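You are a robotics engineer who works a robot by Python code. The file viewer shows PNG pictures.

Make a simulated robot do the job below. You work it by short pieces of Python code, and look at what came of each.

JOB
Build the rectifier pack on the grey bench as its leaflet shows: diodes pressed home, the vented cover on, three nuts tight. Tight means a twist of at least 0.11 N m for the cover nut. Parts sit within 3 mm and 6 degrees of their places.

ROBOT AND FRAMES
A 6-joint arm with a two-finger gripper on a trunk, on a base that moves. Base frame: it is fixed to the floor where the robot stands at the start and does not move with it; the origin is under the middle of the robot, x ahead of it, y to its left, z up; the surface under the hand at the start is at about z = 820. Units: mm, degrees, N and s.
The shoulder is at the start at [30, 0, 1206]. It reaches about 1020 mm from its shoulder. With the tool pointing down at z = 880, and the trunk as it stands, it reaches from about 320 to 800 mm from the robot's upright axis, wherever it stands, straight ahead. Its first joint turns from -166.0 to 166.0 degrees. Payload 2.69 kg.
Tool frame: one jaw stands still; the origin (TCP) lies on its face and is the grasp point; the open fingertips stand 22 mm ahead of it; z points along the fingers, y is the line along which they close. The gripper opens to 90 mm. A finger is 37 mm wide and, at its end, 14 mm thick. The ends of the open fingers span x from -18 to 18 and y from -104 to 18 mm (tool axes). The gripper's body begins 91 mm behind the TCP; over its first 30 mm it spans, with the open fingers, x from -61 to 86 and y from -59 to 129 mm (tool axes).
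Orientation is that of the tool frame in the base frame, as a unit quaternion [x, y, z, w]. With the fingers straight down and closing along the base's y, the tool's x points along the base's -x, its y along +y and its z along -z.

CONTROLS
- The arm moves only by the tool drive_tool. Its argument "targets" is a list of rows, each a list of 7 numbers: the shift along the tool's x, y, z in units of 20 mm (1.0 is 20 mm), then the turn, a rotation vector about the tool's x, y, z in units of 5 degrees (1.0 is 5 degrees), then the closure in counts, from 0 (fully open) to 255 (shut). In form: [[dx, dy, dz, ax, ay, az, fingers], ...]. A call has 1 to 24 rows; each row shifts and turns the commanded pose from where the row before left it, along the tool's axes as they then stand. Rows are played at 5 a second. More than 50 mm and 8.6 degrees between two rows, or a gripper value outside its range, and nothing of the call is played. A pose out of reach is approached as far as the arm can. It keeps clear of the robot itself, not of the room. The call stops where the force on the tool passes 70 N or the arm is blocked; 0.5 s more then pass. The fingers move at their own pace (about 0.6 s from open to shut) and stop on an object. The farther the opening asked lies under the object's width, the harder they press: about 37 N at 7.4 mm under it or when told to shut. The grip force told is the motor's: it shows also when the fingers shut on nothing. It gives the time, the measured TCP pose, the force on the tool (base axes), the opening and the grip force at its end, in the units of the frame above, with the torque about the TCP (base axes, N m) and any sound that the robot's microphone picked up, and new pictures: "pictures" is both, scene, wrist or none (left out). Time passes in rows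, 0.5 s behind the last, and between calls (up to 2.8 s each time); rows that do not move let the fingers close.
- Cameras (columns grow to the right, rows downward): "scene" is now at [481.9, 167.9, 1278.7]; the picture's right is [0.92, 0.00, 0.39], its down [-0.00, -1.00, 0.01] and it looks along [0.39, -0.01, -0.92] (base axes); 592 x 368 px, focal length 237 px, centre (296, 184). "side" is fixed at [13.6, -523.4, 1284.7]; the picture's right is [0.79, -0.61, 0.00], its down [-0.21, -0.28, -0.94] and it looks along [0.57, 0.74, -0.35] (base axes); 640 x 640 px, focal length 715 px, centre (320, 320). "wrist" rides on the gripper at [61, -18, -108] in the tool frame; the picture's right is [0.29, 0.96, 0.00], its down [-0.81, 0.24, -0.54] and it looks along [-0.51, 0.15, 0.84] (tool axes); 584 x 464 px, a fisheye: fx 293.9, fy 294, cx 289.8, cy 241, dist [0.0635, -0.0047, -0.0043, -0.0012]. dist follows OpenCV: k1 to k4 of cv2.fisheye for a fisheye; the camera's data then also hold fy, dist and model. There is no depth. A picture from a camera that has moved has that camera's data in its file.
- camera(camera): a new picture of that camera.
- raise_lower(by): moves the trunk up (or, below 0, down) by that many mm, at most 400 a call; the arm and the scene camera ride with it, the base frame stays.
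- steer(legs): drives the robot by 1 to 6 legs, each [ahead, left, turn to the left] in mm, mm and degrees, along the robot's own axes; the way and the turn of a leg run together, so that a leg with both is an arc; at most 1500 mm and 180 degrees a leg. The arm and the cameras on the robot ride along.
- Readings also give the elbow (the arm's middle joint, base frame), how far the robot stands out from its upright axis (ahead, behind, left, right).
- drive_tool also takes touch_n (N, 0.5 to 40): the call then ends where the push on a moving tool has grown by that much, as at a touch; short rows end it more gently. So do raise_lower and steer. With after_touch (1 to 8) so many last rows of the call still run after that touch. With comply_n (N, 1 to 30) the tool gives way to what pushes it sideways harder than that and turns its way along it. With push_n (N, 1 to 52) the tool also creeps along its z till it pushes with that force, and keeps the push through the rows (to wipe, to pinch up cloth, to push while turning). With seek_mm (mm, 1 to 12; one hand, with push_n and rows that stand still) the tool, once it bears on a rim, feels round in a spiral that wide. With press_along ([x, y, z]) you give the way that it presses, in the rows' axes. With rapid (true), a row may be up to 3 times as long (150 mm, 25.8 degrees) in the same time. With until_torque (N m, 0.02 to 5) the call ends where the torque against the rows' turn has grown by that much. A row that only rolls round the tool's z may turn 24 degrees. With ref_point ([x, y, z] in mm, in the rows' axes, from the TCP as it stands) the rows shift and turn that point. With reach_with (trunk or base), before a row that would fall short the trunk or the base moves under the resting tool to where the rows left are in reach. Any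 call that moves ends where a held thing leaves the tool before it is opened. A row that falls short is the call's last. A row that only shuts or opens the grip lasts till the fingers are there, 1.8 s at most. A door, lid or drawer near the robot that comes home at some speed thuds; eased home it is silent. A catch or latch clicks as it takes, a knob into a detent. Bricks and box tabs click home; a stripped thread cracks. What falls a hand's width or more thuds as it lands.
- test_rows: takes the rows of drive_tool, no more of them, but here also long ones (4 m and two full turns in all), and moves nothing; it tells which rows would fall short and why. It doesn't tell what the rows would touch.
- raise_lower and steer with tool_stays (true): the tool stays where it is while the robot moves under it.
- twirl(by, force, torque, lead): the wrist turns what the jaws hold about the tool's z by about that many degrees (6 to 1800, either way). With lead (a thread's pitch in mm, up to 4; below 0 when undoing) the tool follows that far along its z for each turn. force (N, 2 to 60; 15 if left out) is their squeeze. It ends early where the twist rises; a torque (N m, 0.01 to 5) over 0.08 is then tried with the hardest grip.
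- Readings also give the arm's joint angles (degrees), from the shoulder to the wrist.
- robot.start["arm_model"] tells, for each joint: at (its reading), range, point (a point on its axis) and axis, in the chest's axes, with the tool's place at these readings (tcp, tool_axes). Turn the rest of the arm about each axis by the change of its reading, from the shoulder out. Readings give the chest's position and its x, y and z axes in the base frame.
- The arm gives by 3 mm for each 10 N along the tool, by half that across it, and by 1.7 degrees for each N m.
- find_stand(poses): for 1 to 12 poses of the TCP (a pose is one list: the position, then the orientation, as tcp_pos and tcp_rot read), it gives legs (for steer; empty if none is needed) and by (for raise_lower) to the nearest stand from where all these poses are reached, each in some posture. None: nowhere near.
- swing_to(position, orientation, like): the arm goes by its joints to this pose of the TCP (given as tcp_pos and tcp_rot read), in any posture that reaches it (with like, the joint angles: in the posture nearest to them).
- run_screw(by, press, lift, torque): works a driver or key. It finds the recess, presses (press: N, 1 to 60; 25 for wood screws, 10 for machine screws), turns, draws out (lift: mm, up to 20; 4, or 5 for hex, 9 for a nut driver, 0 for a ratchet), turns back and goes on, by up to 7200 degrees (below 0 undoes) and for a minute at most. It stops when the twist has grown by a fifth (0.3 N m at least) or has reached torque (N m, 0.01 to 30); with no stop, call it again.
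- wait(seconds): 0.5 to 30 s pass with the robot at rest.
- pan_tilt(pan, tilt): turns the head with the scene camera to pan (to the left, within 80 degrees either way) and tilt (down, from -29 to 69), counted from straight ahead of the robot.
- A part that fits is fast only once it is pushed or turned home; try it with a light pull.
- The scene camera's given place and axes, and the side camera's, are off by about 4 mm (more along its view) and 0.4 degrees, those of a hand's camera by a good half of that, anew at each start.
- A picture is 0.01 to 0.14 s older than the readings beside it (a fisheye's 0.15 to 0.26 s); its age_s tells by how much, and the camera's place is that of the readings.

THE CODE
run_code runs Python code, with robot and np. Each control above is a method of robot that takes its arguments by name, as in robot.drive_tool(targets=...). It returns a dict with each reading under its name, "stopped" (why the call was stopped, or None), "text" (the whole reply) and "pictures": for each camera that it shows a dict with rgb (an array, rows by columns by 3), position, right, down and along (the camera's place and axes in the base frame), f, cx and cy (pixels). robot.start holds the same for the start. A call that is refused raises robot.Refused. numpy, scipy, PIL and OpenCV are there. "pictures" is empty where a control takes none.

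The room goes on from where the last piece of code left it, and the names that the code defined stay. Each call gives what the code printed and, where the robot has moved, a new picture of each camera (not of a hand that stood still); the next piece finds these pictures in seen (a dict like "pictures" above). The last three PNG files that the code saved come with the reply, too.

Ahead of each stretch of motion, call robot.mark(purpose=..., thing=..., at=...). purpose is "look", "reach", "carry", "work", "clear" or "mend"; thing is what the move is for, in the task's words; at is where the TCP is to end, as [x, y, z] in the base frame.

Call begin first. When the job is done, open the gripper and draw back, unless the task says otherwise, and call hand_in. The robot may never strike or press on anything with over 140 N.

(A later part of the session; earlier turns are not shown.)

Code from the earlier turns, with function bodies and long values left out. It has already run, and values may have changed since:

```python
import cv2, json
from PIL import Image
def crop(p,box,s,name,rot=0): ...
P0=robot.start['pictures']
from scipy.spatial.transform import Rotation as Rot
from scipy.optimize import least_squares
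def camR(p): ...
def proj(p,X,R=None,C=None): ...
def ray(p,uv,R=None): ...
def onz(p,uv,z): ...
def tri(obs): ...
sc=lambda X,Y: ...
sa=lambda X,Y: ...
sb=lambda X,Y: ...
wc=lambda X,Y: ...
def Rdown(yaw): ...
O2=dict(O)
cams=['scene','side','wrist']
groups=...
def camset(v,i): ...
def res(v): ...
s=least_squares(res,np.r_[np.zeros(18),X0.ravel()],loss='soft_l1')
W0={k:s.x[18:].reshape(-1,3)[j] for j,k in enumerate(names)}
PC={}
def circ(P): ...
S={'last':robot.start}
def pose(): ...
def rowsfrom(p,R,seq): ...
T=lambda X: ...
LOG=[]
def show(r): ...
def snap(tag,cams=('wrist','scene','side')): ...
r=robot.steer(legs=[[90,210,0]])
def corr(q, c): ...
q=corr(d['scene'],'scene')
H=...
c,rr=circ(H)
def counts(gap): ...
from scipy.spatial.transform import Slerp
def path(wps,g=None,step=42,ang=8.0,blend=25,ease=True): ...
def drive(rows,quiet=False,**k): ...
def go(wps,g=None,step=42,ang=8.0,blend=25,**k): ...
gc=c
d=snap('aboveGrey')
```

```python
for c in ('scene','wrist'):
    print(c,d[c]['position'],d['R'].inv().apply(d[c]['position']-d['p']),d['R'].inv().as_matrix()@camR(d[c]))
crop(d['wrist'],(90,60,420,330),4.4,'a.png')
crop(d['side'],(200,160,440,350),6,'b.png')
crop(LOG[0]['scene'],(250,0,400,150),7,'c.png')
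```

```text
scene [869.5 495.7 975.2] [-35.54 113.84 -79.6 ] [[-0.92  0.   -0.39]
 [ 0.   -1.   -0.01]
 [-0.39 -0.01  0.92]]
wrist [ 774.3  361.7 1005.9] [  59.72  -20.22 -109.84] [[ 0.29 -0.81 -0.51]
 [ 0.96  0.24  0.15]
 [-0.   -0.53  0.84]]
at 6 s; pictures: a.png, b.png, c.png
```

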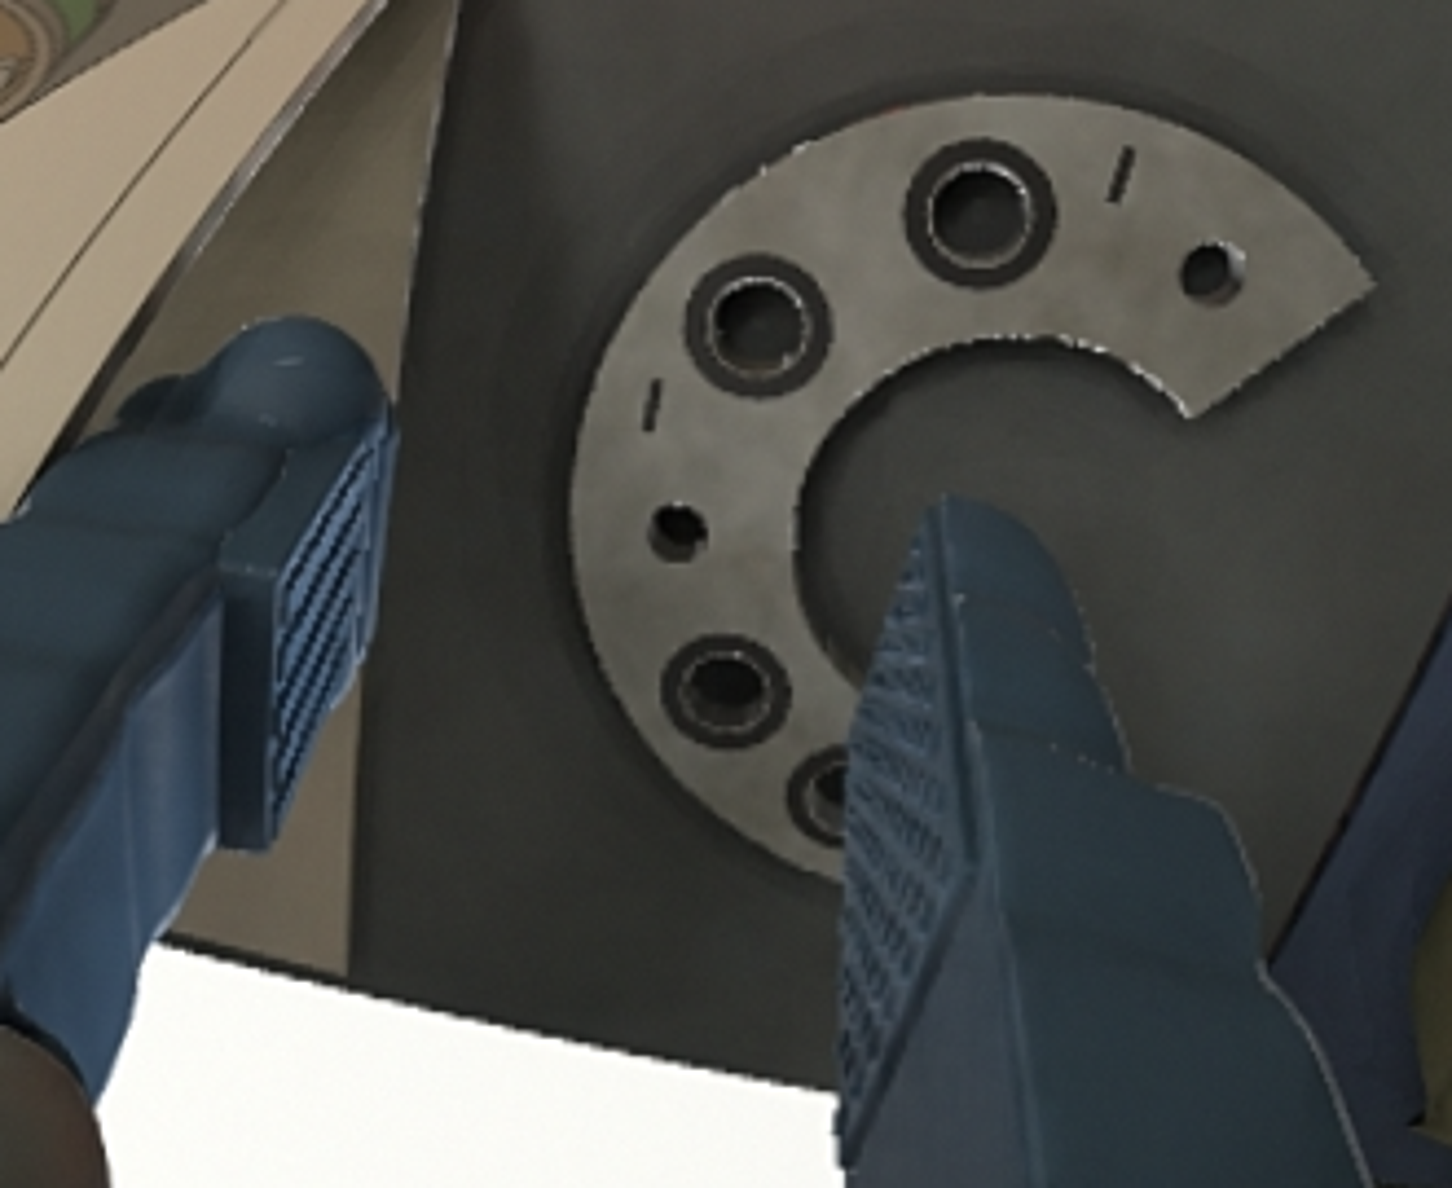

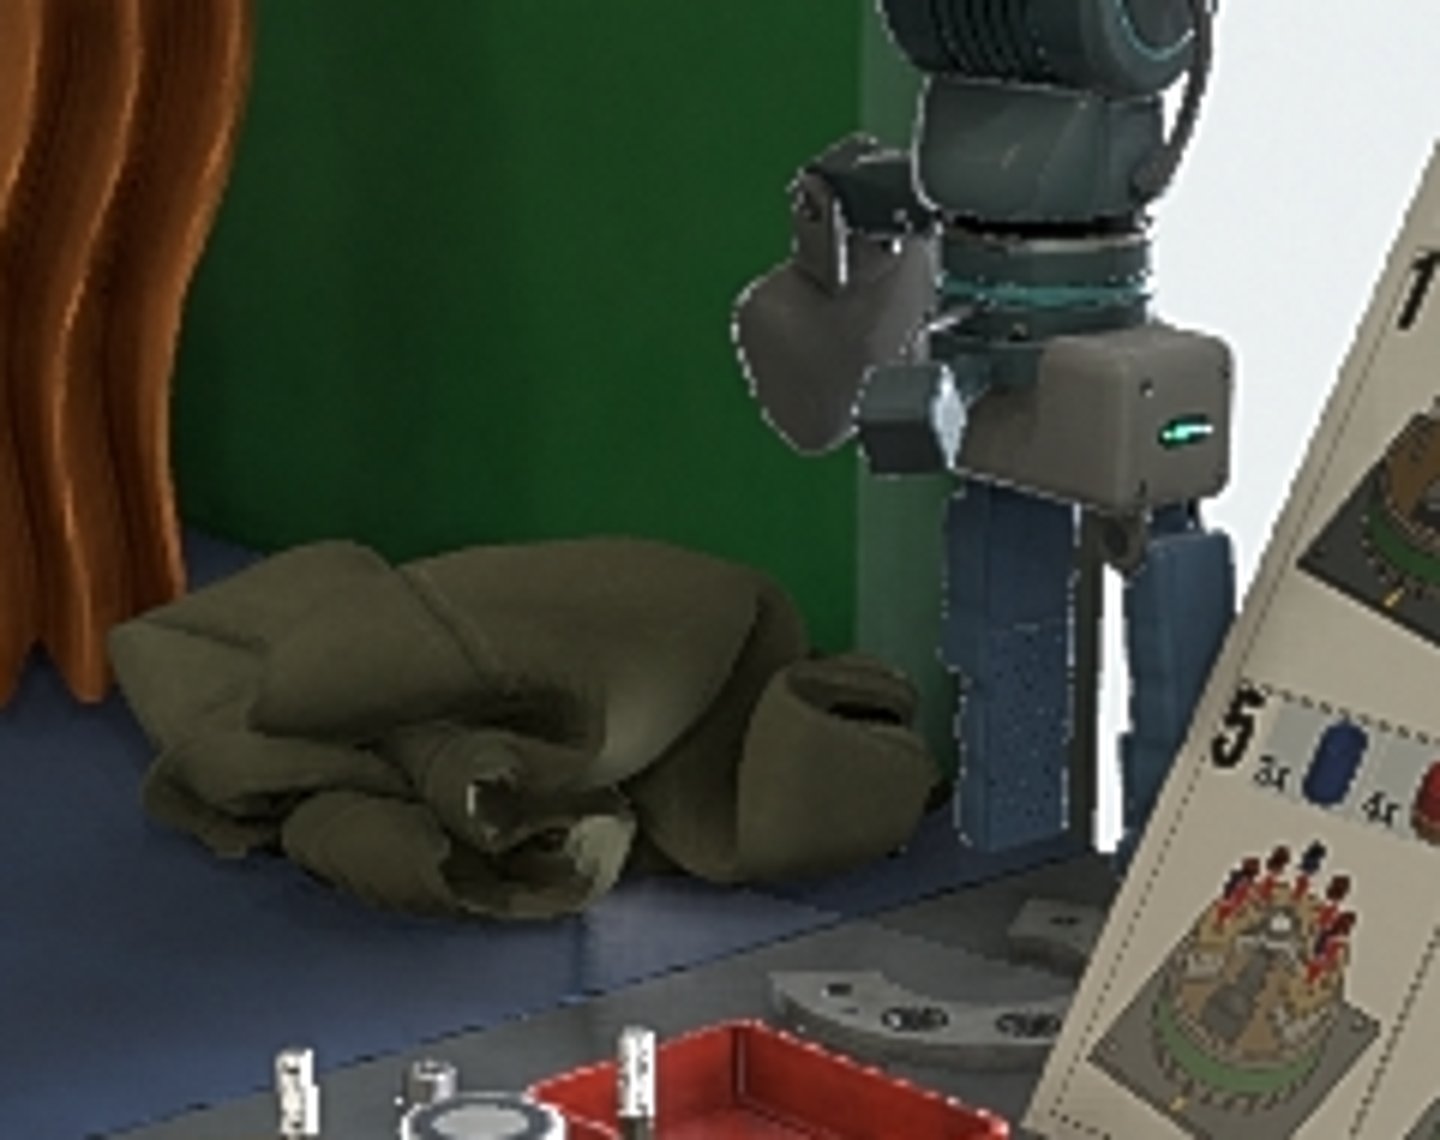

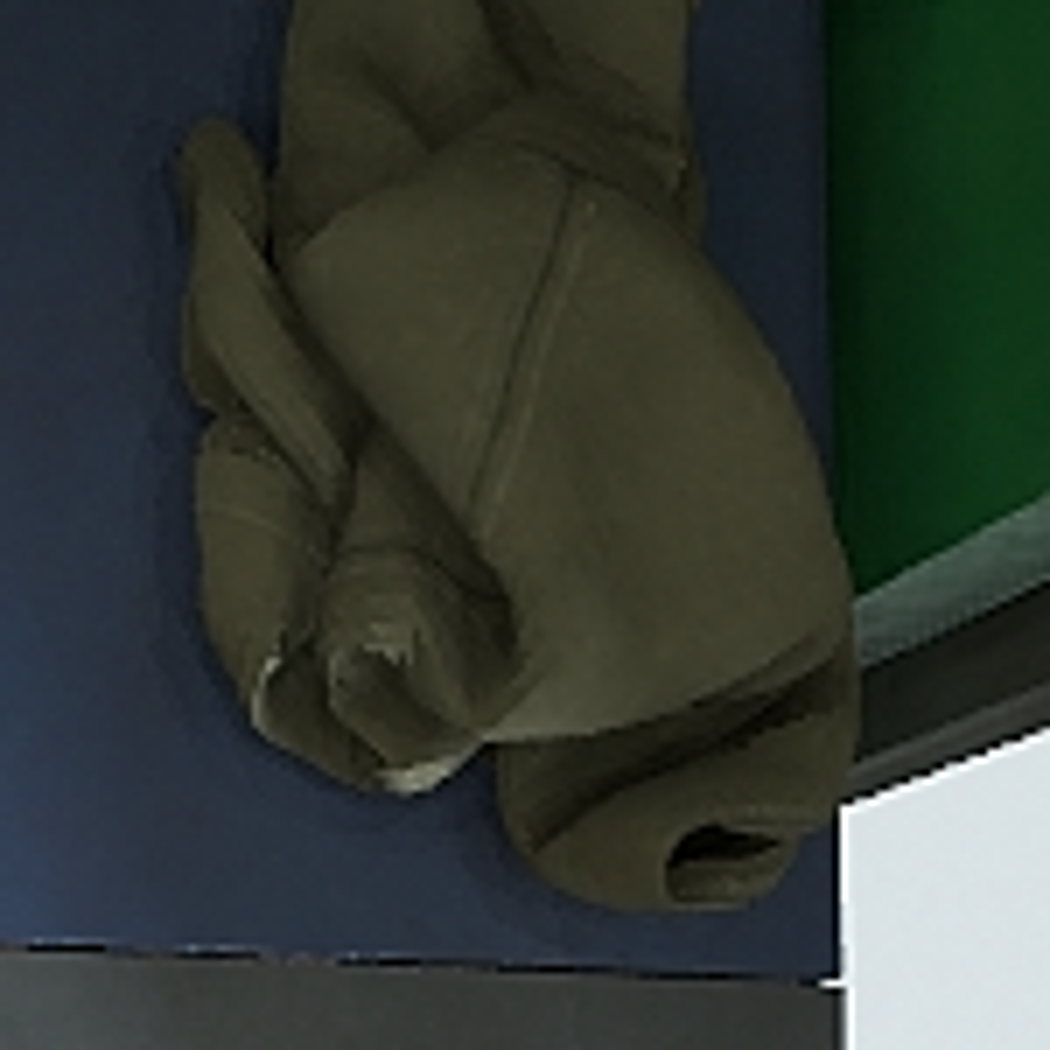

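```python
LOG.insert(0,dict(P0,tag='start',p=np.array(robot.start['tcp_pos']),R=Rot.from_quat(robot.start['tcp_rot']),r=robot.start))
def relcam(c,L=None):
    L=[e for e in (L or LOG) if c in e]
    return np.mean([e['R'].inv().apply(e[c]['position']-e['p']) for e in L],0),Rot.concatenate([e['R'].inv()*Rot.from_matrix(camR(e[c])) for e in L]).mean()
tw,Rw=relcam('wrist');print(tw,relcam('scene')[0])
def toolcam(e,t,R,c='wrist'):
    q=dict(e[c]);M=R.as_matrix();q.update(position=t,right=M[:,0],down=M[:,1],along=M[:,2]);return q
wt=toolcam(d,tw,Rw)
def onplane(p,uv,ax,val):
    dd=ray(p,uv);C=np.array(p['position']);return C+dd*(val-C[ax])/dd[ax]
A=lambda x,y:(90+x/4.4,60+y/4.4)
print('fixed tip',onplane(wt,A(945,495),2,22),'far',onplane(wt,A(845,750),2,22))
for x0 in (14,18):
  print(x0)
  for nm,uv in dict(fixtip=(945,495),fixback=(1060,580),step=(1135,785),step2=(1215,800),padtopF=(972,870),mvpadtip=(388,400),mvpadtop=(275,572),mvpadtopback=(222,565),bulb=(300,315)).items(): print(' ',nm,onplane(wt,A(*uv),0,x0))
  print('  pivot',onplane(wt,(58,327),0,x0))
print('cuff',tri([(PC['side'],np.array([200+850/6,160+690/6])),(corr(LOG[1]['scene'],'scene'),np.array([250+725/7,860/7]))]))
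q=corr(d['wrist'],'wrist')
for z in (822,824.7,827):
    H=np.array([onz(q,A(*u),z) for u in [(1212,272),(980,213),(758,325),(678,531),(726,691)]])
    c,rr=circ(H);print(z,c,rr,np.degrees(np.arctan2(*(H[:,:2]-c).T[::-1])))
```

```text
[  59.78  -19.68 -108.42] [-35.54 114.29 -78.59]
fixed tip [18.54 -0.07 22.  ] far [-14.51  -1.54  22.  ]
14
  fixtip [14.    2.09 36.36]
  fixback [14.   14.24 19.21]
  step [ 14.    15.38 -21.73]
  step2 [ 14.    22.85 -20.58]
  padtopF [ 14.     0.46 -39.25]
  mvpadtip [ 14.   -59.11  19.33]
  mvpadtop [ 14.   -53.18 -23.25]
  mvpadtopback [ 14.   -57.16 -24.19]
  bulb [ 14.   -78.88  41.97]
  pivot [ 14.   -49.02 -81.27]
18
  fixtip [18.    0.19 23.71]
  fixback [18.   11.27  8.06]
  step [ 18.    12.32 -29.3 ]
  step2 [ 18.    19.14 -28.26]
  padtopF [ 18.   -1.3 -45.3]
  mvpadtip [ 18.   -55.66   8.17]
  mvpadtop [ 18.   -50.25 -30.69]
  mvpadtopback [ 18.   -53.89 -31.55]
  bulb [ 18.   -73.7   28.83]
  pivot [ 18.   -46.46 -83.65]
cuff (array([858.85, 495.32, 885.19]), [array([-0.8,  0.4]), array([0.8, 0.4])])
822 [838.8  402.34] 51.3413884709025 [ 165.13 -156.07 -116.2   -77.25  -45.24]
824.7 [837.86 401.76] 50.593360024570096 [ 165.13 -156.07 -116.2   -77.25  -45.24]
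827 [837.07 401.26] 49.95615060732934 [ 165.13 -156.07 -116.2   -77.25  -45.24]
at 6 s; pictures: none, as the robot has not moved
```

```python
def sidetool(e):
    q=dict(PC['side']);M=e['R'].inv().as_matrix()@camR(q)
    q.update(position=e['R'].inv().apply(q['position']-e['p']),right=M[:,0],down=M[:,1],along=M[:,2]);return q
for e,B,pts in [(LOG[0],lambda x,y:(200+x/6,y/6),dict(fixtip=(562,1035),fixback=(525,1030),pivot=(765,355),bulbL=(915,915),bulbBot=(985,985),bulbC=(975,915),padtop=(870,712),padend=(935,868),fixpadtop=(560,608))),
                (LOG[1],lambda x,y:(170+x/7,y/7),dict(fixtip=(592,1026),fixback=(560,1018),bulbL=(868,890),bulbBot=(925,962),padtop=(833,732),padend=(890,845),fixpadtop=(580,640)))]:
    st=sidetool(e);f0=onplane(st,B(*pts['fixtip']),0,18.5)-[18.5,0,22]
    print('off',f0)
    for k,u in pts.items():print(k,onplane(st,B(*u),0,18.5)-f0)
wt0=toolcam(LOG[0],tw,Rw)
for k,u in dict(bulbtop=(170,303),padtip=(225,345),padtop=(218,598),pivot=(150,783)).items():print(k,onplane(wt0,np.array(u)/2.4,0,18.5))
crop(LOG[0]['wrist'],(0,110,140,380),4.4,'a.png');crop(d['wrist'],(90,120,200,270),8,'b.png');crop(d['side'],(350,230,420,320),12,'c.png')
```

```text
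off [ 0.   -6.35  4.42]
fixtip [18.5  0.  22. ]
fixback [18.5  10.38 22.42]
pivot [ 18.5  -52.18 -81.98]
bulbL [ 18.5  -87.9   -5.73]
bulbBot [  18.5  -103.61    2.56]
bulbC [  18.5  -101.1    -7.02]
padtop [ 18.5  -77.08 -33.5 ]
padend [ 18.5  -92.16 -12.78]
fixpadtop [ 18.5   -0.68 -44.5 ]
off [ 0.   -5.77  4.22]
fixtip [18.5  0.  22. ]
fixback [18.5  10.69 21.53]
bulbL [ 18.5  -85.86  -7.83]
bulbBot [  18.5  -101.67    2.58]
padtop [ 18.5  -76.44 -32.61]
padend [ 18.5  -92.2  -15.46]
fixpadtop [ 18.5    0.14 -44.67]
bulbtop [  18.5  -110.88    9.33]
padtip [ 18.5  -87.45  -5.95]
padtop [ 18.5  -51.13 -63.66]
pivot [ 18.5 -45.5 -83.5]
at 6 s; pictures: a.png, b.png, c.png
```

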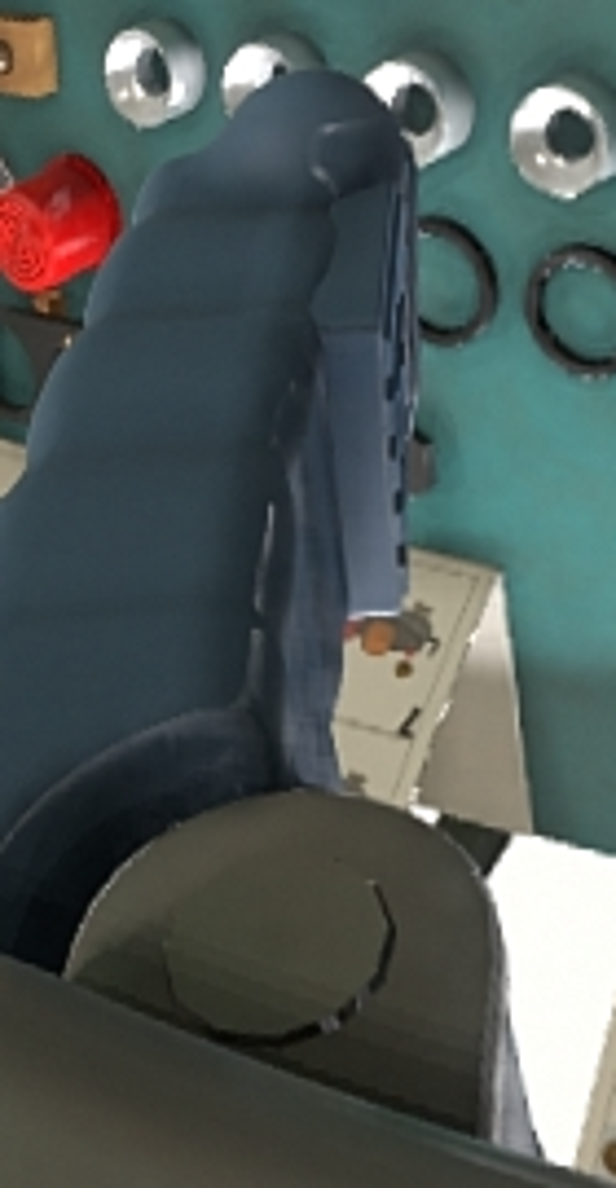

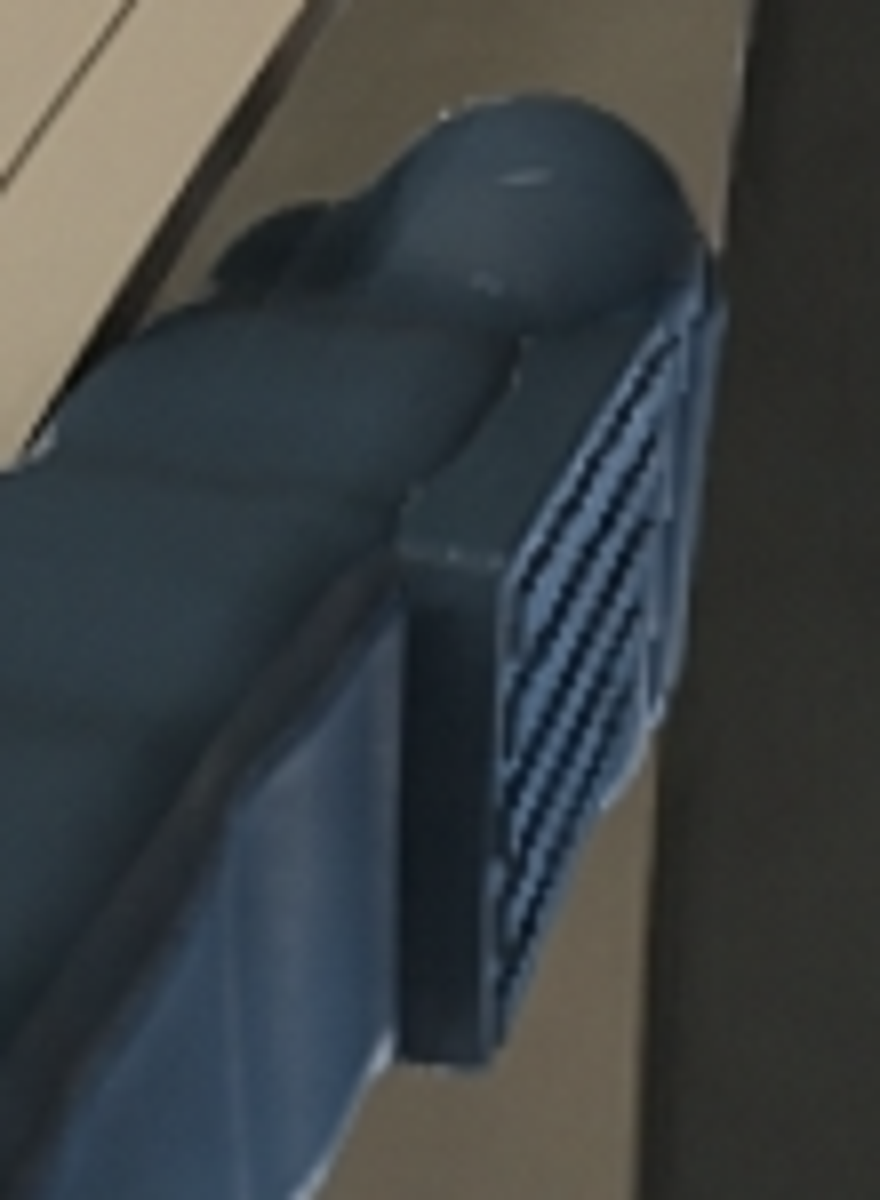

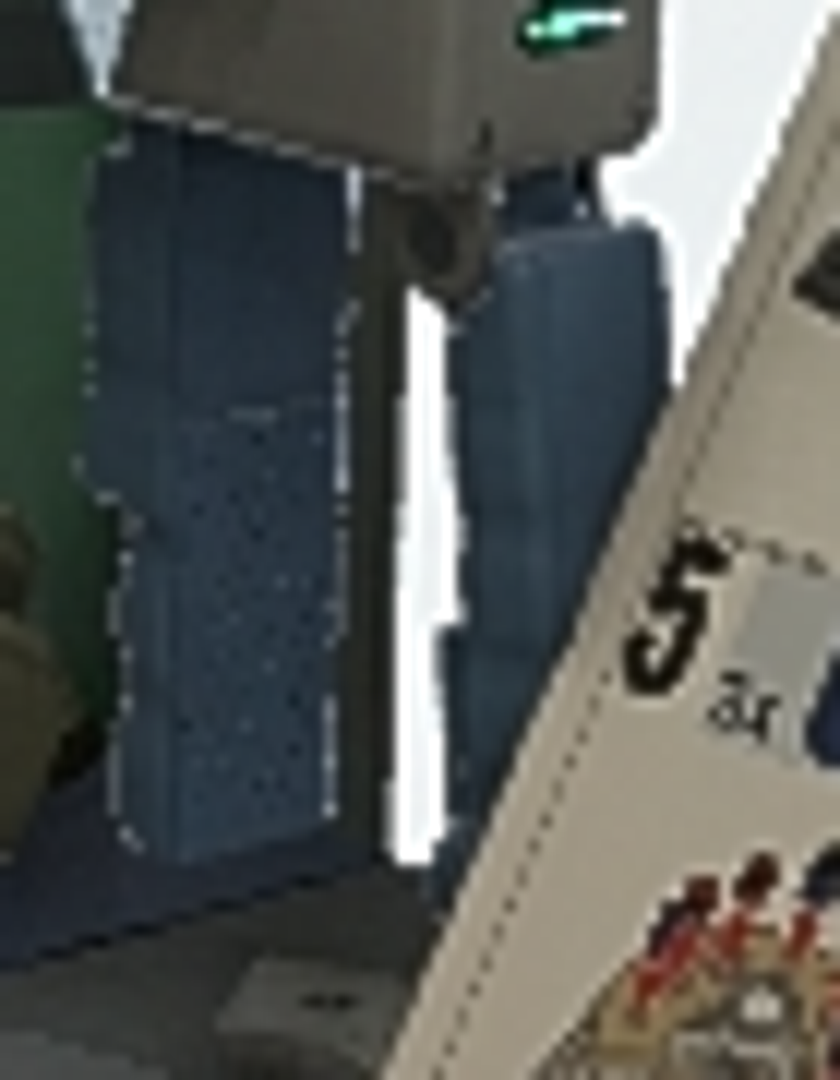

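```python
def sym(cam,un,uf):
    f=lambda v:np.r_[proj(cam,[v[0],v[1],v[2]])[0]-un,proj(cam,[-v[0],v[1],v[2]])[0]-uf]
    o=least_squares(f,[18,-50,-20]);return o.x,np.round(o.fun,1)
B=lambda x,y:np.array([90+x/8,120+y/8]);C_=lambda x,y:np.array([x/4.4,110+y/4.4])
print('54 padtop',sym(wt,B(503,565),B(490,1070)))
print('54 padtop back',sym(wt,B(403,550),B(400,1060)))
print('54 pad low',sym(wt,B(700,310),B(650,735)),sym(wt,B(715,262),B(672,700)))
print('90 padtop',sym(wt0,C_(388,332),C_(405,610)))
print('90 padtop back',sym(wt0,C_(316,328),C_(348,615)))
print('fixed padtop',sym(wt,np.array(A(972,870)),np.array(A(842,1170))))
st=sidetool(d);o=np.array([350+175/12,230+862/12])-proj(st,[18.5,0,22])[0];print(o)
for X in [(18.5,-55,22),(18.5,-55,15),(18.5,-55,10),(18.5,-51,-28),(-18.5,0,22),(18.5,0,-45)]:print(X,(proj(st,X)[0]+o-[350,230])*12)
```

```text
54 padtop (array([ 13.36, -53.14, -22.35]), array([ 0.7,  0. , -0.8, -0. ]))
54 padtop back (array([ 13.42, -57.38, -23.3 ]), array([ 0.5,  0. , -0.6,  0. ]))
54 pad low (array([ 13.4 , -56.38,  11.03]), array([-0., -0.,  0.,  0.])) (array([ 14.19, -57.35,  16.85]), array([ 0.6,  0.1, -0.7, -0.1]))
90 padtop (array([ 12.99, -74.71, -28.95]), array([-0.4,  0. ,  0.4, -0.1]))
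90 padtop back (array([ 13.34, -79.44, -31.39]), array([ 0.3, -0. , -0.3,  0. ]))
fixed padtop (array([ 15.11,  -0.09, -40.92]), array([-0.2, -0.1,  0.3,  0.1]))
[2.15 1.57]
(18.5, -55, 22) [426.94 958.14]
(18.5, -55, 15) [428.46 911.97]
(18.5, -55, 10) [429.55 878.87]
(18.5, -51, -28) [418.76 617.82]
(-18.5, 0, 22) [360.42 814.38]
(18.5, 0, -45) [184.69 425.42]
at 6 s; pictures: none, as the robot has not moved
```

```python
from scipy.ndimage import map_coordinates, gaussian_filter
from PIL import ImageDraw
PIXOFF=0.5
def samp(img,uv):
    return np.stack([map_coordinates(img[...,k].astype(float),[uv[:,1]-PIXOFF,uv[:,0]-PIXOFF],order=3,mode='nearest') for k in range(3)],-1)
def ortho(cam,c,z,half,res,name=None,marks=(),grid=10):
    n=int(2*half/res);a=(np.arange(n)+.5)*res-half
    X=np.stack([c[0]-a[:,None]+0*a[None,:],c[1]-a[None,:]+0*a[:,None],np.full((n,n),z)],-1).reshape(-1,3)
    uv=proj(cam,X).astype(np.float32)-PIXOFF
    im=cv2.remap(cam['rgb'],uv[:,0].reshape(n,n),uv[:,1].reshape(n,n),cv2.INTER_CUBIC)
    I=Image.fromarray(im);D=ImageDraw.Draw(I)
    for (x,y,r_,col) in marks:
        u=(c[1]-y+half)/res;v=(c[0]-x+half)/res;D.ellipse([u-r_/res,v-r_/res,u+r_/res,v+r_/res],outline=col)
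    if name:I.save(name)
    return I
def edgepts(cam,c,z,r,sign,angs=None,w=1.5,chan=None):
    angs=np.radians(np.arange(0,360,10) if angs is None else np.array(angs));rs=np.arange(r-w,r+w+1e-6,0.05)
    X=np.stack([c[0]+np.cos(angs)[:,None]*rs,c[1]+np.sin(angs)[:,None]*rs,np.full((len(angs),len(rs)),z)],-1)
    v=samp(cam['rgb'],proj(cam,X.reshape(-1,3)))@np.array(chan if chan is not None else [.3,.5,.2]);v=v.reshape(len(angs),-1)
    g=np.gradient(gaussian_filter(v,(0,3),mode='nearest'),axis=1);g=np.abs(g) if sign==0 else g*sign;i=g.argmax(1);ok=(i>1)&(i<len(rs)-2)
    return X[np.arange(len(angs)),i][ok]
def fitc(cam,c,z,r,sign,angs=None,w=1.5,chan=None,fixr=False,it=3):
    c=np.array(c[:2],float)
    for _ in range(it):
        P=edgepts(cam,c,z,r,sign,angs,w,chan)
        o=least_squares(lambda v:np.hypot(*(P[:,:2]-v[:2]).T)-(r if fixr else v[2]),[*c,r],loss='cauchy',f_scale=0.15)
        c=o.x[:2];r=r if fixr else o.x[2]
    return c,r,np.median(np.abs(o.fun)),len(P)
z=827
H=np.array([onz(q,A(*u),z) for u in [(1212,272),(980,213),(758,325),(678,531),(726,691)]]);c,_=circ(H)
out=[]
for h,r0 in zip(H,[3.6,8.5,8.5,3.6,8.5]):
    f=fitc(q,h,z,r0,1);out.append(f[0]);print(f)
c,rr=circ(out);print(c,rr,np.degrees(np.arctan2(*(np.array(out)-c).T[::-1])))
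print('outer',fitc(q,c,z,67,-1,np.arange(150,320,4),w=2.5))
print('inner',fitc(q,c,z,31,1,np.arange(150,310,4),w=2.5))
ortho(q,c,z,80,0.15,'a.png',[(c[0],c[1],rr,'lime')])
```

```text
(array([789.37, 414.34]), np.float64(4.444610177089497), np.float64(0.11968468313100233), 36)
(array([791.65, 381.12]), np.float64(10.344986142828537), np.float64(0.06446783062536277), 36)
(array([815.38, 356.48]), np.float64(10.344534098801581), np.float64(0.11243001510934825), 36)
(array([848.69, 352.64]), np.float64(4.608621857264881), np.float64(0.09820754210661198), 36)
(array([872.74, 365.86]), np.float64(10.391220808784437), np.float64(0.1217163593949433), 36)
[837.44 401.19] 49.89204610914546 [ 164.7  -156.34 -116.26  -76.95  -45.03]
outer (array([837.49, 401.26]), np.float64(65.97369107315272), np.float64(0.054639709585416085), 43)
inner (array([837.54, 401.16]), np.float64(32.704032991093435), np.float64(0.10397485347492363), 40)
at 6 s; pictures: a.png
```

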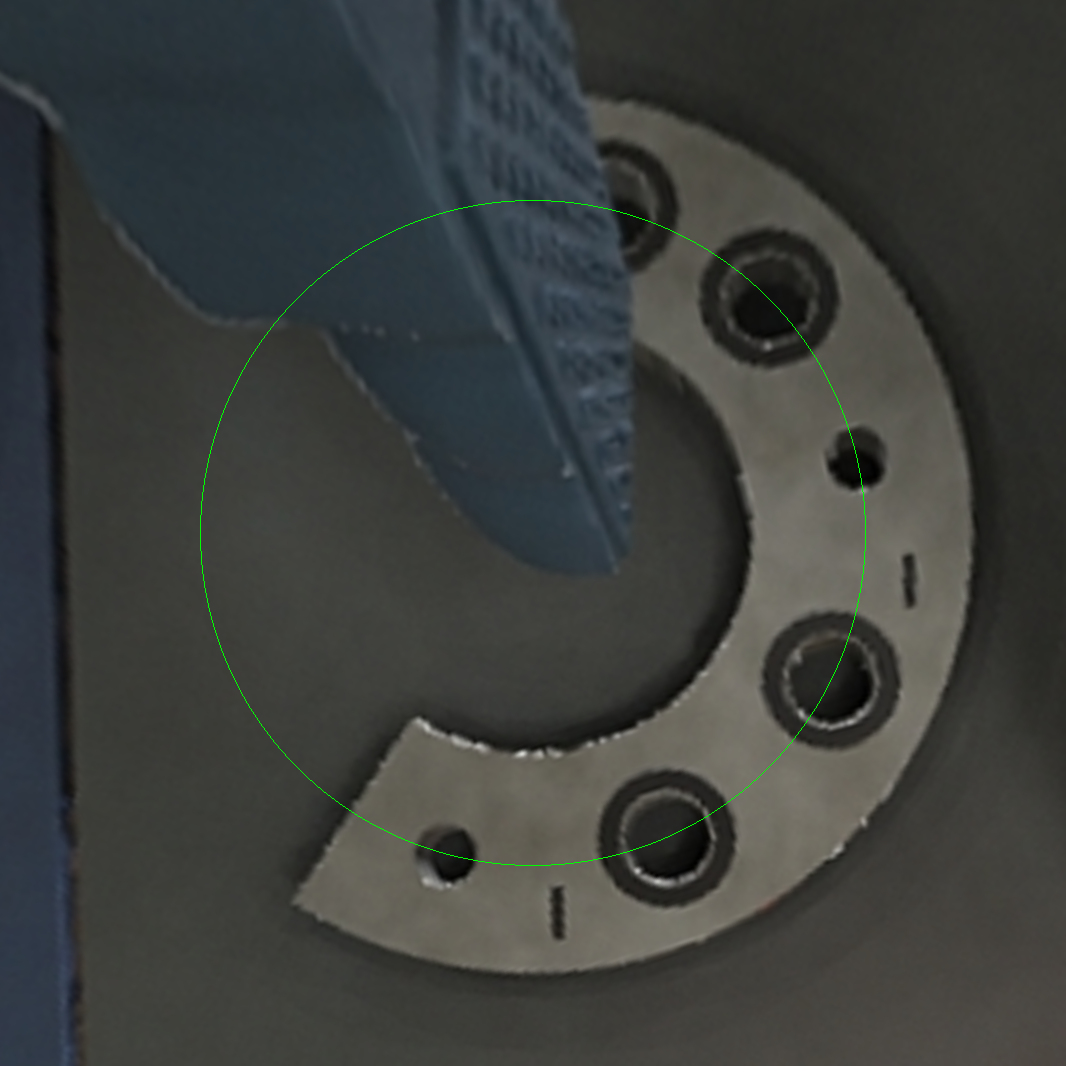

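```python
def Rt(yaw,tilt): return Rdown(yaw)*Rot.from_euler('x',-tilt,degrees=True)
def u2(a): return np.array([np.cos(np.radians(a)),np.sin(np.radians(a)),0.])
def bestpose(e):
    Rs=[e['R']];ps=[]
    for c in ('wrist','scene'):
        if c in e: Rs.append(Rot.from_matrix(camR(e[c]))*REL[c][1].inv())
    R=Rot.concatenate(Rs).mean();ps=[e['p']]+[e[c]['position']-R.apply(REL[c][0]) for c in ('wrist','scene') if c in e]
    return np.mean(ps,0),R
REL={c:relcam(c) for c in ('wrist','scene')}
CAL={c:REL[c] for c in REL}
def cam(e,c='wrist'):
    if c=='side': return dict(CALside,rgb=e['side']['rgb'])
    p,R=bestpose(e);return toolcam(e,p+R.apply(CAL[c][0]),R*CAL[c][1],c)
CALside=PC['side']
def pose():
    r=S['last']
    if LOG and LOG[-1]['r'].get('t')==r['t'] and LOG[-1]['r']['tcp_pos']==r['tcp_pos']: return bestpose(LOG[-1])
    return np.array(r['tcp_pos'],float),Rot.from_quat(r['tcp_rot'])
def snap(tag,cams=('wrist','scene','side')):
    d={c:robot.camera(camera=c)['pictures'][c] for c in cams};r=S['last']
    d.update(tag=tag,p=np.array(r['tcp_pos'],float),R=Rot.from_quat(r['tcp_rot']),r={k:v for k,v in r.items() if k!='pictures'});LOG.append(d);return d
print(pose()[0])
qq=cam(d);uvs=proj(q,np.c_[np.array(out),np.full(5,827)])
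for z in (824,825,826):
    print(z,circ([onz(qq,u,z) for u in uvs]))
gc=circ([onz(qq,u,825.5) for u in uvs])[0]
Rg=Rt(-45,9.5)
tip=np.r_[gc,0]+23.6*u2(-135)+[0,0,838]
pg=tip-Rg.apply([0,0,22]);print(pg,Rg.apply([0,0,1]))
go([(pg,Rg)],g=counts(45),step=20,ang=7)
d=snap('preGrey');print(pose()[0])
```

```text
[833.75 381.37 896.7 ]
824 (array([836.86, 401.15]), np.float64(50.10705924030563))
825 (array([836.52, 400.93]), np.float64(49.83072832335335))
826 (array([836.17, 400.72]), np.float64(49.55439740641639))
[817.09 381.57 859.7 ] [ 0.12  0.12 -0.99]
{'stopped': None, 't': 7.8, 'tcp_pos': [817.9, 381.5, 859.7], 'tcp_rot': [0.382, 0.92, 0.078, 0.032], 'contact_force': [-0.4, 0.1, 1.0], 'wrist_torque': [0.02, 0.03, 0.01], 'finger_gap': 44.8, 'grasp_force': 0.0, 'joint angles': [-12.1, 66.0, 0.0, 69.0, 8.8, 36.9, 50.4]}
["joints allow a turn about the tool's z of: [120.0, -220.0]"]
[817.35 381.63 859.84]
at 8 s; pictures: scene, wrist, side
```

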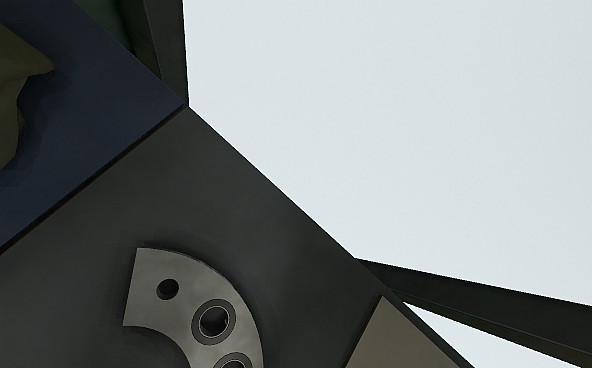

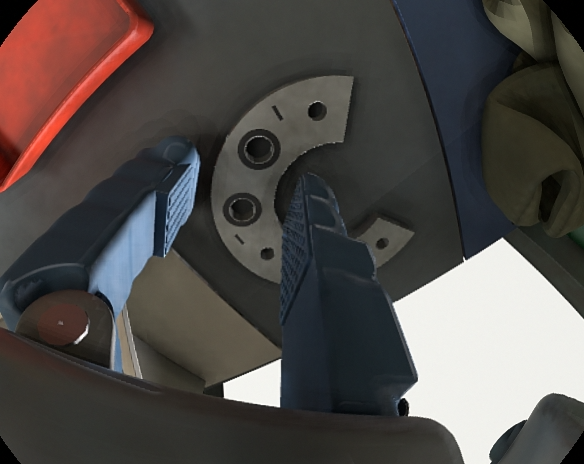

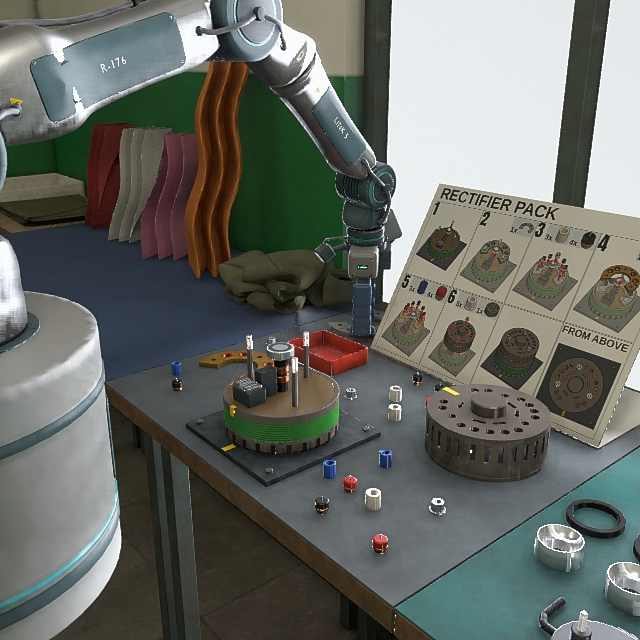

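```python
OBS=[]  # (snap idx, cam, name, uv, sigma)
for k,o in O2.items():
    for c,uv in o.items():
        if k not in('sH1','sH3'): OBS.append((0,c,k,np.array(uv),0.5))
PTS={k:v.copy() for k,v in W0.items() if k not in('sH1','sH3')}
GROUPS=[[k for k in g if k in PTS] for g in groups]
def addcirc(i,c,name,X,r,sign,angs=None,w=1.5,sg=0.15,chan=None,fixr=False):
    q=cam(LOG[i],c);f=fitc(q,X,X[2],r,sign,angs,w,chan,fixr);uv=proj(q,np.r_[f[0],X[2]])[0]
    OBS[:]=[o for o in OBS if not(o[0]==i and o[1]==c and o[2]==name)]
    OBS.append((i,c,name,uv,sg));PTS.setdefault(name,np.r_[f[0],X[2]]);print(i,c,name,f[0],round(f[1],2),round(f[2],2),f[3],uv)
GA=[164.7,203.7,243.7,283.05,315,347.3,379.3];GR=[4.5,10.3,10.3,4.5,10.3,10.3,4.5]
gp=lambda j:np.r_[gc,825.5]+49.7*u2(GA[j])
for j in range(5): addcirc(2,'wrist',f'g{j}',gp(j),GR[j],1)
for j in (0,1,2,3,6): addcirc(3,'wrist',f'g{j}',gp(j),GR[j],1,w=2)
for j in (6,5): addcirc(3,'scene',f'g{j}',gp(j),GR[j],1,w=3)
for j in (6,5): addcirc(2,'scene',f'g{j}',gp(j),GR[j],1,w=3)
GROUPS.append([f'g{j}' for j in range(7)])
ims=[ortho(cam(LOG[i],c),gc,825.5,80,0.25,None,[(*gp(j)[:2],GR[j],'lime') for j in range(7)]) for i,c in [(3,'wrist'),(3,'scene'),(2,'wrist'),(2,'scene')]]
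def tile(ims,n,name):
    w,h=ims[0].size;I=Image.new('RGB',(w*n,h*((len(ims)+n-1)//n)))
    for i,m in enumerate(ims):I.paste(m,(w*(i%n),h*(i//n)))
    I.save(name)
tile(ims,2,'a.png')
```

```text
2 wrist g0 [788.46 413.89] 4.44 0.11 36 [365.48 122.85]
2 wrist g1 [790.78 380.78] 10.31 0.05 36 [312.81 108.85]
2 wrist g2 [814.47 356.23] 10.29 0.13 36 [262.23 134.49]
2 wrist g3 [847.63 352.49] 4.58 0.09 36 [243.94 181.53]
2 wrist g4 [871.53 365.7 ] 10.35 0.12 36 [254.98 217.64]
3 wrist g0 [787.87 416.74] 4.56 0.06 36 [317.45 111.64]
3 wrist g1 [791.32 381.71] 8.48 0.41 36 [256.92 153.64]
3 wrist g2 [813.85 359.09] 10.35 0.08 36 [242.49 210.15]
3 wrist g3 [846.73 355.16] 4.39 0.21 36 [267.45 254.06]
3 wrist g6 [883.15 418.54] 3.57 0.41 36 [380.99 245.4 ]
3 scene g6 [883.84 415.44] 4.64 0.05 36 [167.87 289.39]
3 scene g5 [885.15 388.14] 10.4 0.04 36 [214.33 321.67]
2 scene g6 [887.24 415.84] 4.64 0.05 36 [229.   311.22]
2 scene g5 [883.22 389.73] 10.75 0.89 36 [222.32 355.13]
at 8 s; pictures: a.png
```

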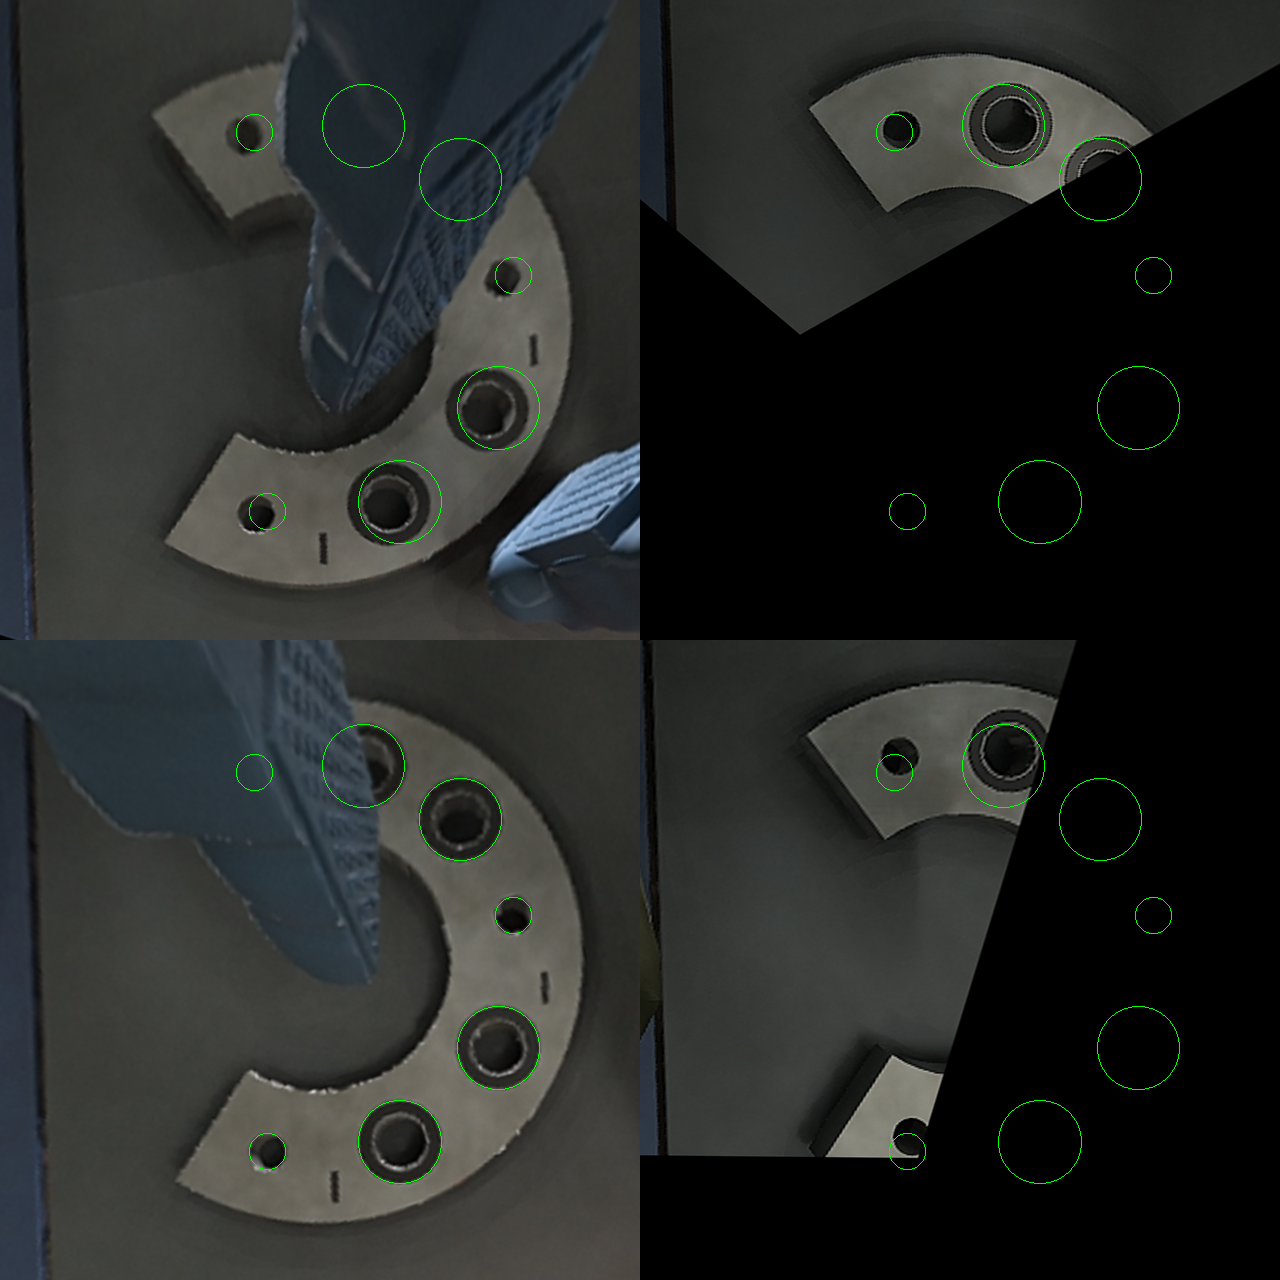

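```python
addcirc(3,'wrist','g1',gp(1)+[-.6,2.8,0],10.3,1)
addcirc(3,'wrist','g6',np.array([882.6,419.2,825.5]),4.5,1,fixr=True,sg=0.4)
addcirc(2,'scene','g5',np.array([888.5,388.3,825.5]),10.4,1,angs=np.arange(-60,200,8),w=2)
for j,(x,y) in enumerate([(260,323),(270,463),(360,566),(478,577),(560,524),(607,427),(598,320)]):
    OBS.append((1,'scene',f'g{j}',np.array([280+x/9,130+y/9]),0.5))
for j,u in [(0,sc(296,220)),(6,sc(318,88)),(1,sc(356,217)),(2,sc(404,182)),(3,sc(419,136)),(4,sc(401,103)),(5,sc(365,87))]: OBS.append((0,'scene',f'g{j}',u,0.5))
OBS.append((0,'side','g0',sa(1078,90),0.5));OBS.append((0,'side','g6',sa(1303,20),0.5))
from scipy.sparse import lil_matrix
def bundle(sp=0.5,sr=0.08,verbose=True,extra=None):
    global CALside,DPOSE
    nm=sorted({o[2] for o in OBS});ix={k:i for i,k in enumerate(nm)};sn=sorted({o[0] for o in OBS if o[1]!='side'});sx={k:i for i,k in enumerate(sn)}
    BP={i:bestpose(LOG[i]) for i in sn};n0=18+6*len(sn)
    by={}
    for o in OBS:by.setdefault((o[0],o[1]) if o[1]!='side' else (0,'side'),[]).append(o)
    by={k:(np.array([ix[o[2]] for o in v]),np.array([o[3] for o in v]),np.array([o[4] for o in v])[:,None]) for k,v in by.items()}
    G=[[ix[k] for k in g if k in ix] for g in GROUPS];G=[g for g in G if len(g)>1]
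    rv=lambda a:Rot.from_rotvec(np.radians(a))
    def mounts(v): return {'wrist':(REL['wrist'][0]+v[0:3],rv(v[3:6])*REL['wrist'][1]),'scene':(REL['scene'][0]+v[6:9],rv(v[9:12])*REL['scene'][1])}
    def f(v,det=False):
        X=v[n0:].reshape(-1,3);M=mounts(v);r=[];D={}
        for (i,c),(ii,uv,sg) in by.items():
            if c=='side':R=rv(v[15:18]).as_matrix()@camR(P0['side']);C=P0['side']['position']+v[12:15]
            else:
                w=v[18+6*sx[i]:24+6*sx[i]];Rt_=rv(w[3:])*BP[i][1];R=(Rt_*M[c][1]).as_matrix();C=BP[i][0]+w[:3]+Rt_.apply(M[c][0])
            e=proj(P0[c],X[ii],R,C)-uv;D[(i,c)]=e;r.append((e/sg).ravel())
        if det:return D
        r.append(v[:18]/np.array([2.3]*3+[.25]*3+[4]*3+[.4]*3+[4]*3+[.4]*3))
        r.append((v[18:n0].reshape(-1,6)/np.array([sp]*3+[sr]*3)).ravel())
        for g in G:r.append((X[g,2]-X[g,2].mean())/0.1)
        if extra:r.append(extra(lambda k:X[ix[k]],M))
        return np.concatenate(r)
    o=least_squares(f,np.r_[np.zeros(n0),np.array([PTS[k] for k in nm]).ravel()],loss='soft_l1',f_scale=2,max_nfev=30)
    v=o.x;CAL.update(mounts(v))
    for k in nm:PTS[k]=v[n0:].reshape(-1,3)[ix[k]]
    R=rv(v[15:18]).as_matrix()@camR(P0['side']);CALside=dict(P0['side'],position=P0['side']['position']+v[12:15],right=R[:,0],down=R[:,1],along=R[:,2])
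    DPOSE={i:v[18+6*sx[i]:24+6*sx[i]] for i in sn}
    if verbose:
        sd=np.sqrt(np.diag(np.linalg.pinv(o.jac.T@o.jac)))
        print('mounts\n',v[:18].reshape(3,6),'\nsd\n',sd[:18].reshape(3,6))
        for i in sn:print(i,LOG[i]['tag'],DPOSE[i])
        print({k:round(float(np.sqrt((e**2).mean())),2) for k,e in f(v,True).items()})
    return o
o=bundle()
G=np.array([PTS[f'g{j}'] for j in range(7)]);c,rr=circ(G);print(c,rr,G[:,2].mean(),np.degrees(np.arctan2(*(G[:,:2]-c).T[::-1])))
print(circ([PTS[k] for k in('SL','SR','SF')]),PTS['SL'],PTS['gH1'],PTS['cornBR'])
print('fix tip',onplane(toolcam(d,*CAL['wrist']),A(945,495),2,22))
```

```text
3 wrist g1 [790.31 383.66] 10.37 0.05 36 [259.31 149.91]
3 wrist g6 [882.39 419.92] 4.5 0.15 36 [382.54 243.62]
2 scene g5 [888.62 388.44] 10.38 0.06 33 [231.42 354.73]
mounts
 [[-1.91  1.16 -1.1  -0.17 -0.17 -0.05]
 [ 2.62  3.85 -0.11  0.12 -0.16 -0.13]
 [ 2.05 -0.59 -3.14  0.13 -0.19 -0.25]] 
sd
 [[0.98 0.94 1.88 0.12 0.11 0.12]
 [1.1  1.13 1.91 0.12 0.12 0.12]
 [2.19 2.39 2.42 0.09 0.1  0.1 ]]
0 start [ 0.09  0.15  0.35  0.02 -0.03  0.  ]
1 afterSteer [-0.05  0.03 -0.05  0.    0.02  0.  ]
2 aboveGrey [-0.25  0.01  0.21  0.02 -0.   -0.07]
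3 preGrey [ 0.17 -0.18 -0.5  -0.04  0.02  0.07]
{(0, 'scene'): 0.31, (0, 'side'): 0.25, (0, 'wrist'): 0.4, (2, 'wrist'): 0.08, (3, 'wrist'): 0.26, (3, 'scene'): 0.05, (2, 'scene'): 0.08, (1, 'scene'): 0.19}
[838.44 402.38] 49.49683406307082 826.1888815671139 [ 164.21 -156.53 -116.    -76.46  -44.29  -12.1    20.06]
(array([489.35, 166.9 ]), np.float64(49.52945984442881)) [472.35 213.41 942.76] [529.64 418.02 825.32] [401.49  72.6  823.53]
fix tip [15.86  1.71 22.  ]
at 8 s; pictures: none, as the robot has not moved
```

```python
gc=c.copy()
def tipz(): p,R=pose();return p+R.apply([0,0,22])
def line(pts,R=None,g=None):
    p,R0=pose();R=R0 if R is None else R;g=S['g'] if g is None else g
    return rowsfrom(p,R0,[(q,R,g) for q in pts])
tp=np.r_[gc,0]+23.8*u2(-135);off=Rg.apply([0,0,22])
r=drive(line([tp+[0,0,z]-off for z in (832,827,824,822,820.5,819,817.5,816)],Rg),touch_n=3)
d=snap('touchGrey');print(tipz())
crop(d['wrist'],(130,90,400,300),5,'a.png')
```

```text
{'stopped': "stopped in row 5: the force on the tool changed by as much as was asked; the commanded pose now lies on the row's line, as far along as the tool got", 't': 9.4, 'tcp_pos': [818.0, 382.8, 845.6], 'tcp_rot': [0.381, 0.921, 0.076, 0.031], 'contact_force': [-1.2, -0.5, 1.2], 'wrist_torque': [-0.05, 0.08, -0.03], 'finger_gap': 45.3, 'grasp_force': 0.5, 'joint angles': [-12.2, 67.9, 0.0, 67.3, 8.6, 37.0, 50.7]}
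["joints allow a turn about the tool's z of: [120.0, -220.0]", "stopped in row 5: the force on the tool changed by as much as was asked; the commanded pose now lies on the row's line, as far along as the tool got"]
[821.29 385.54 824.43]
at 9 s; pictures: scene, wrist, side, a.png
```

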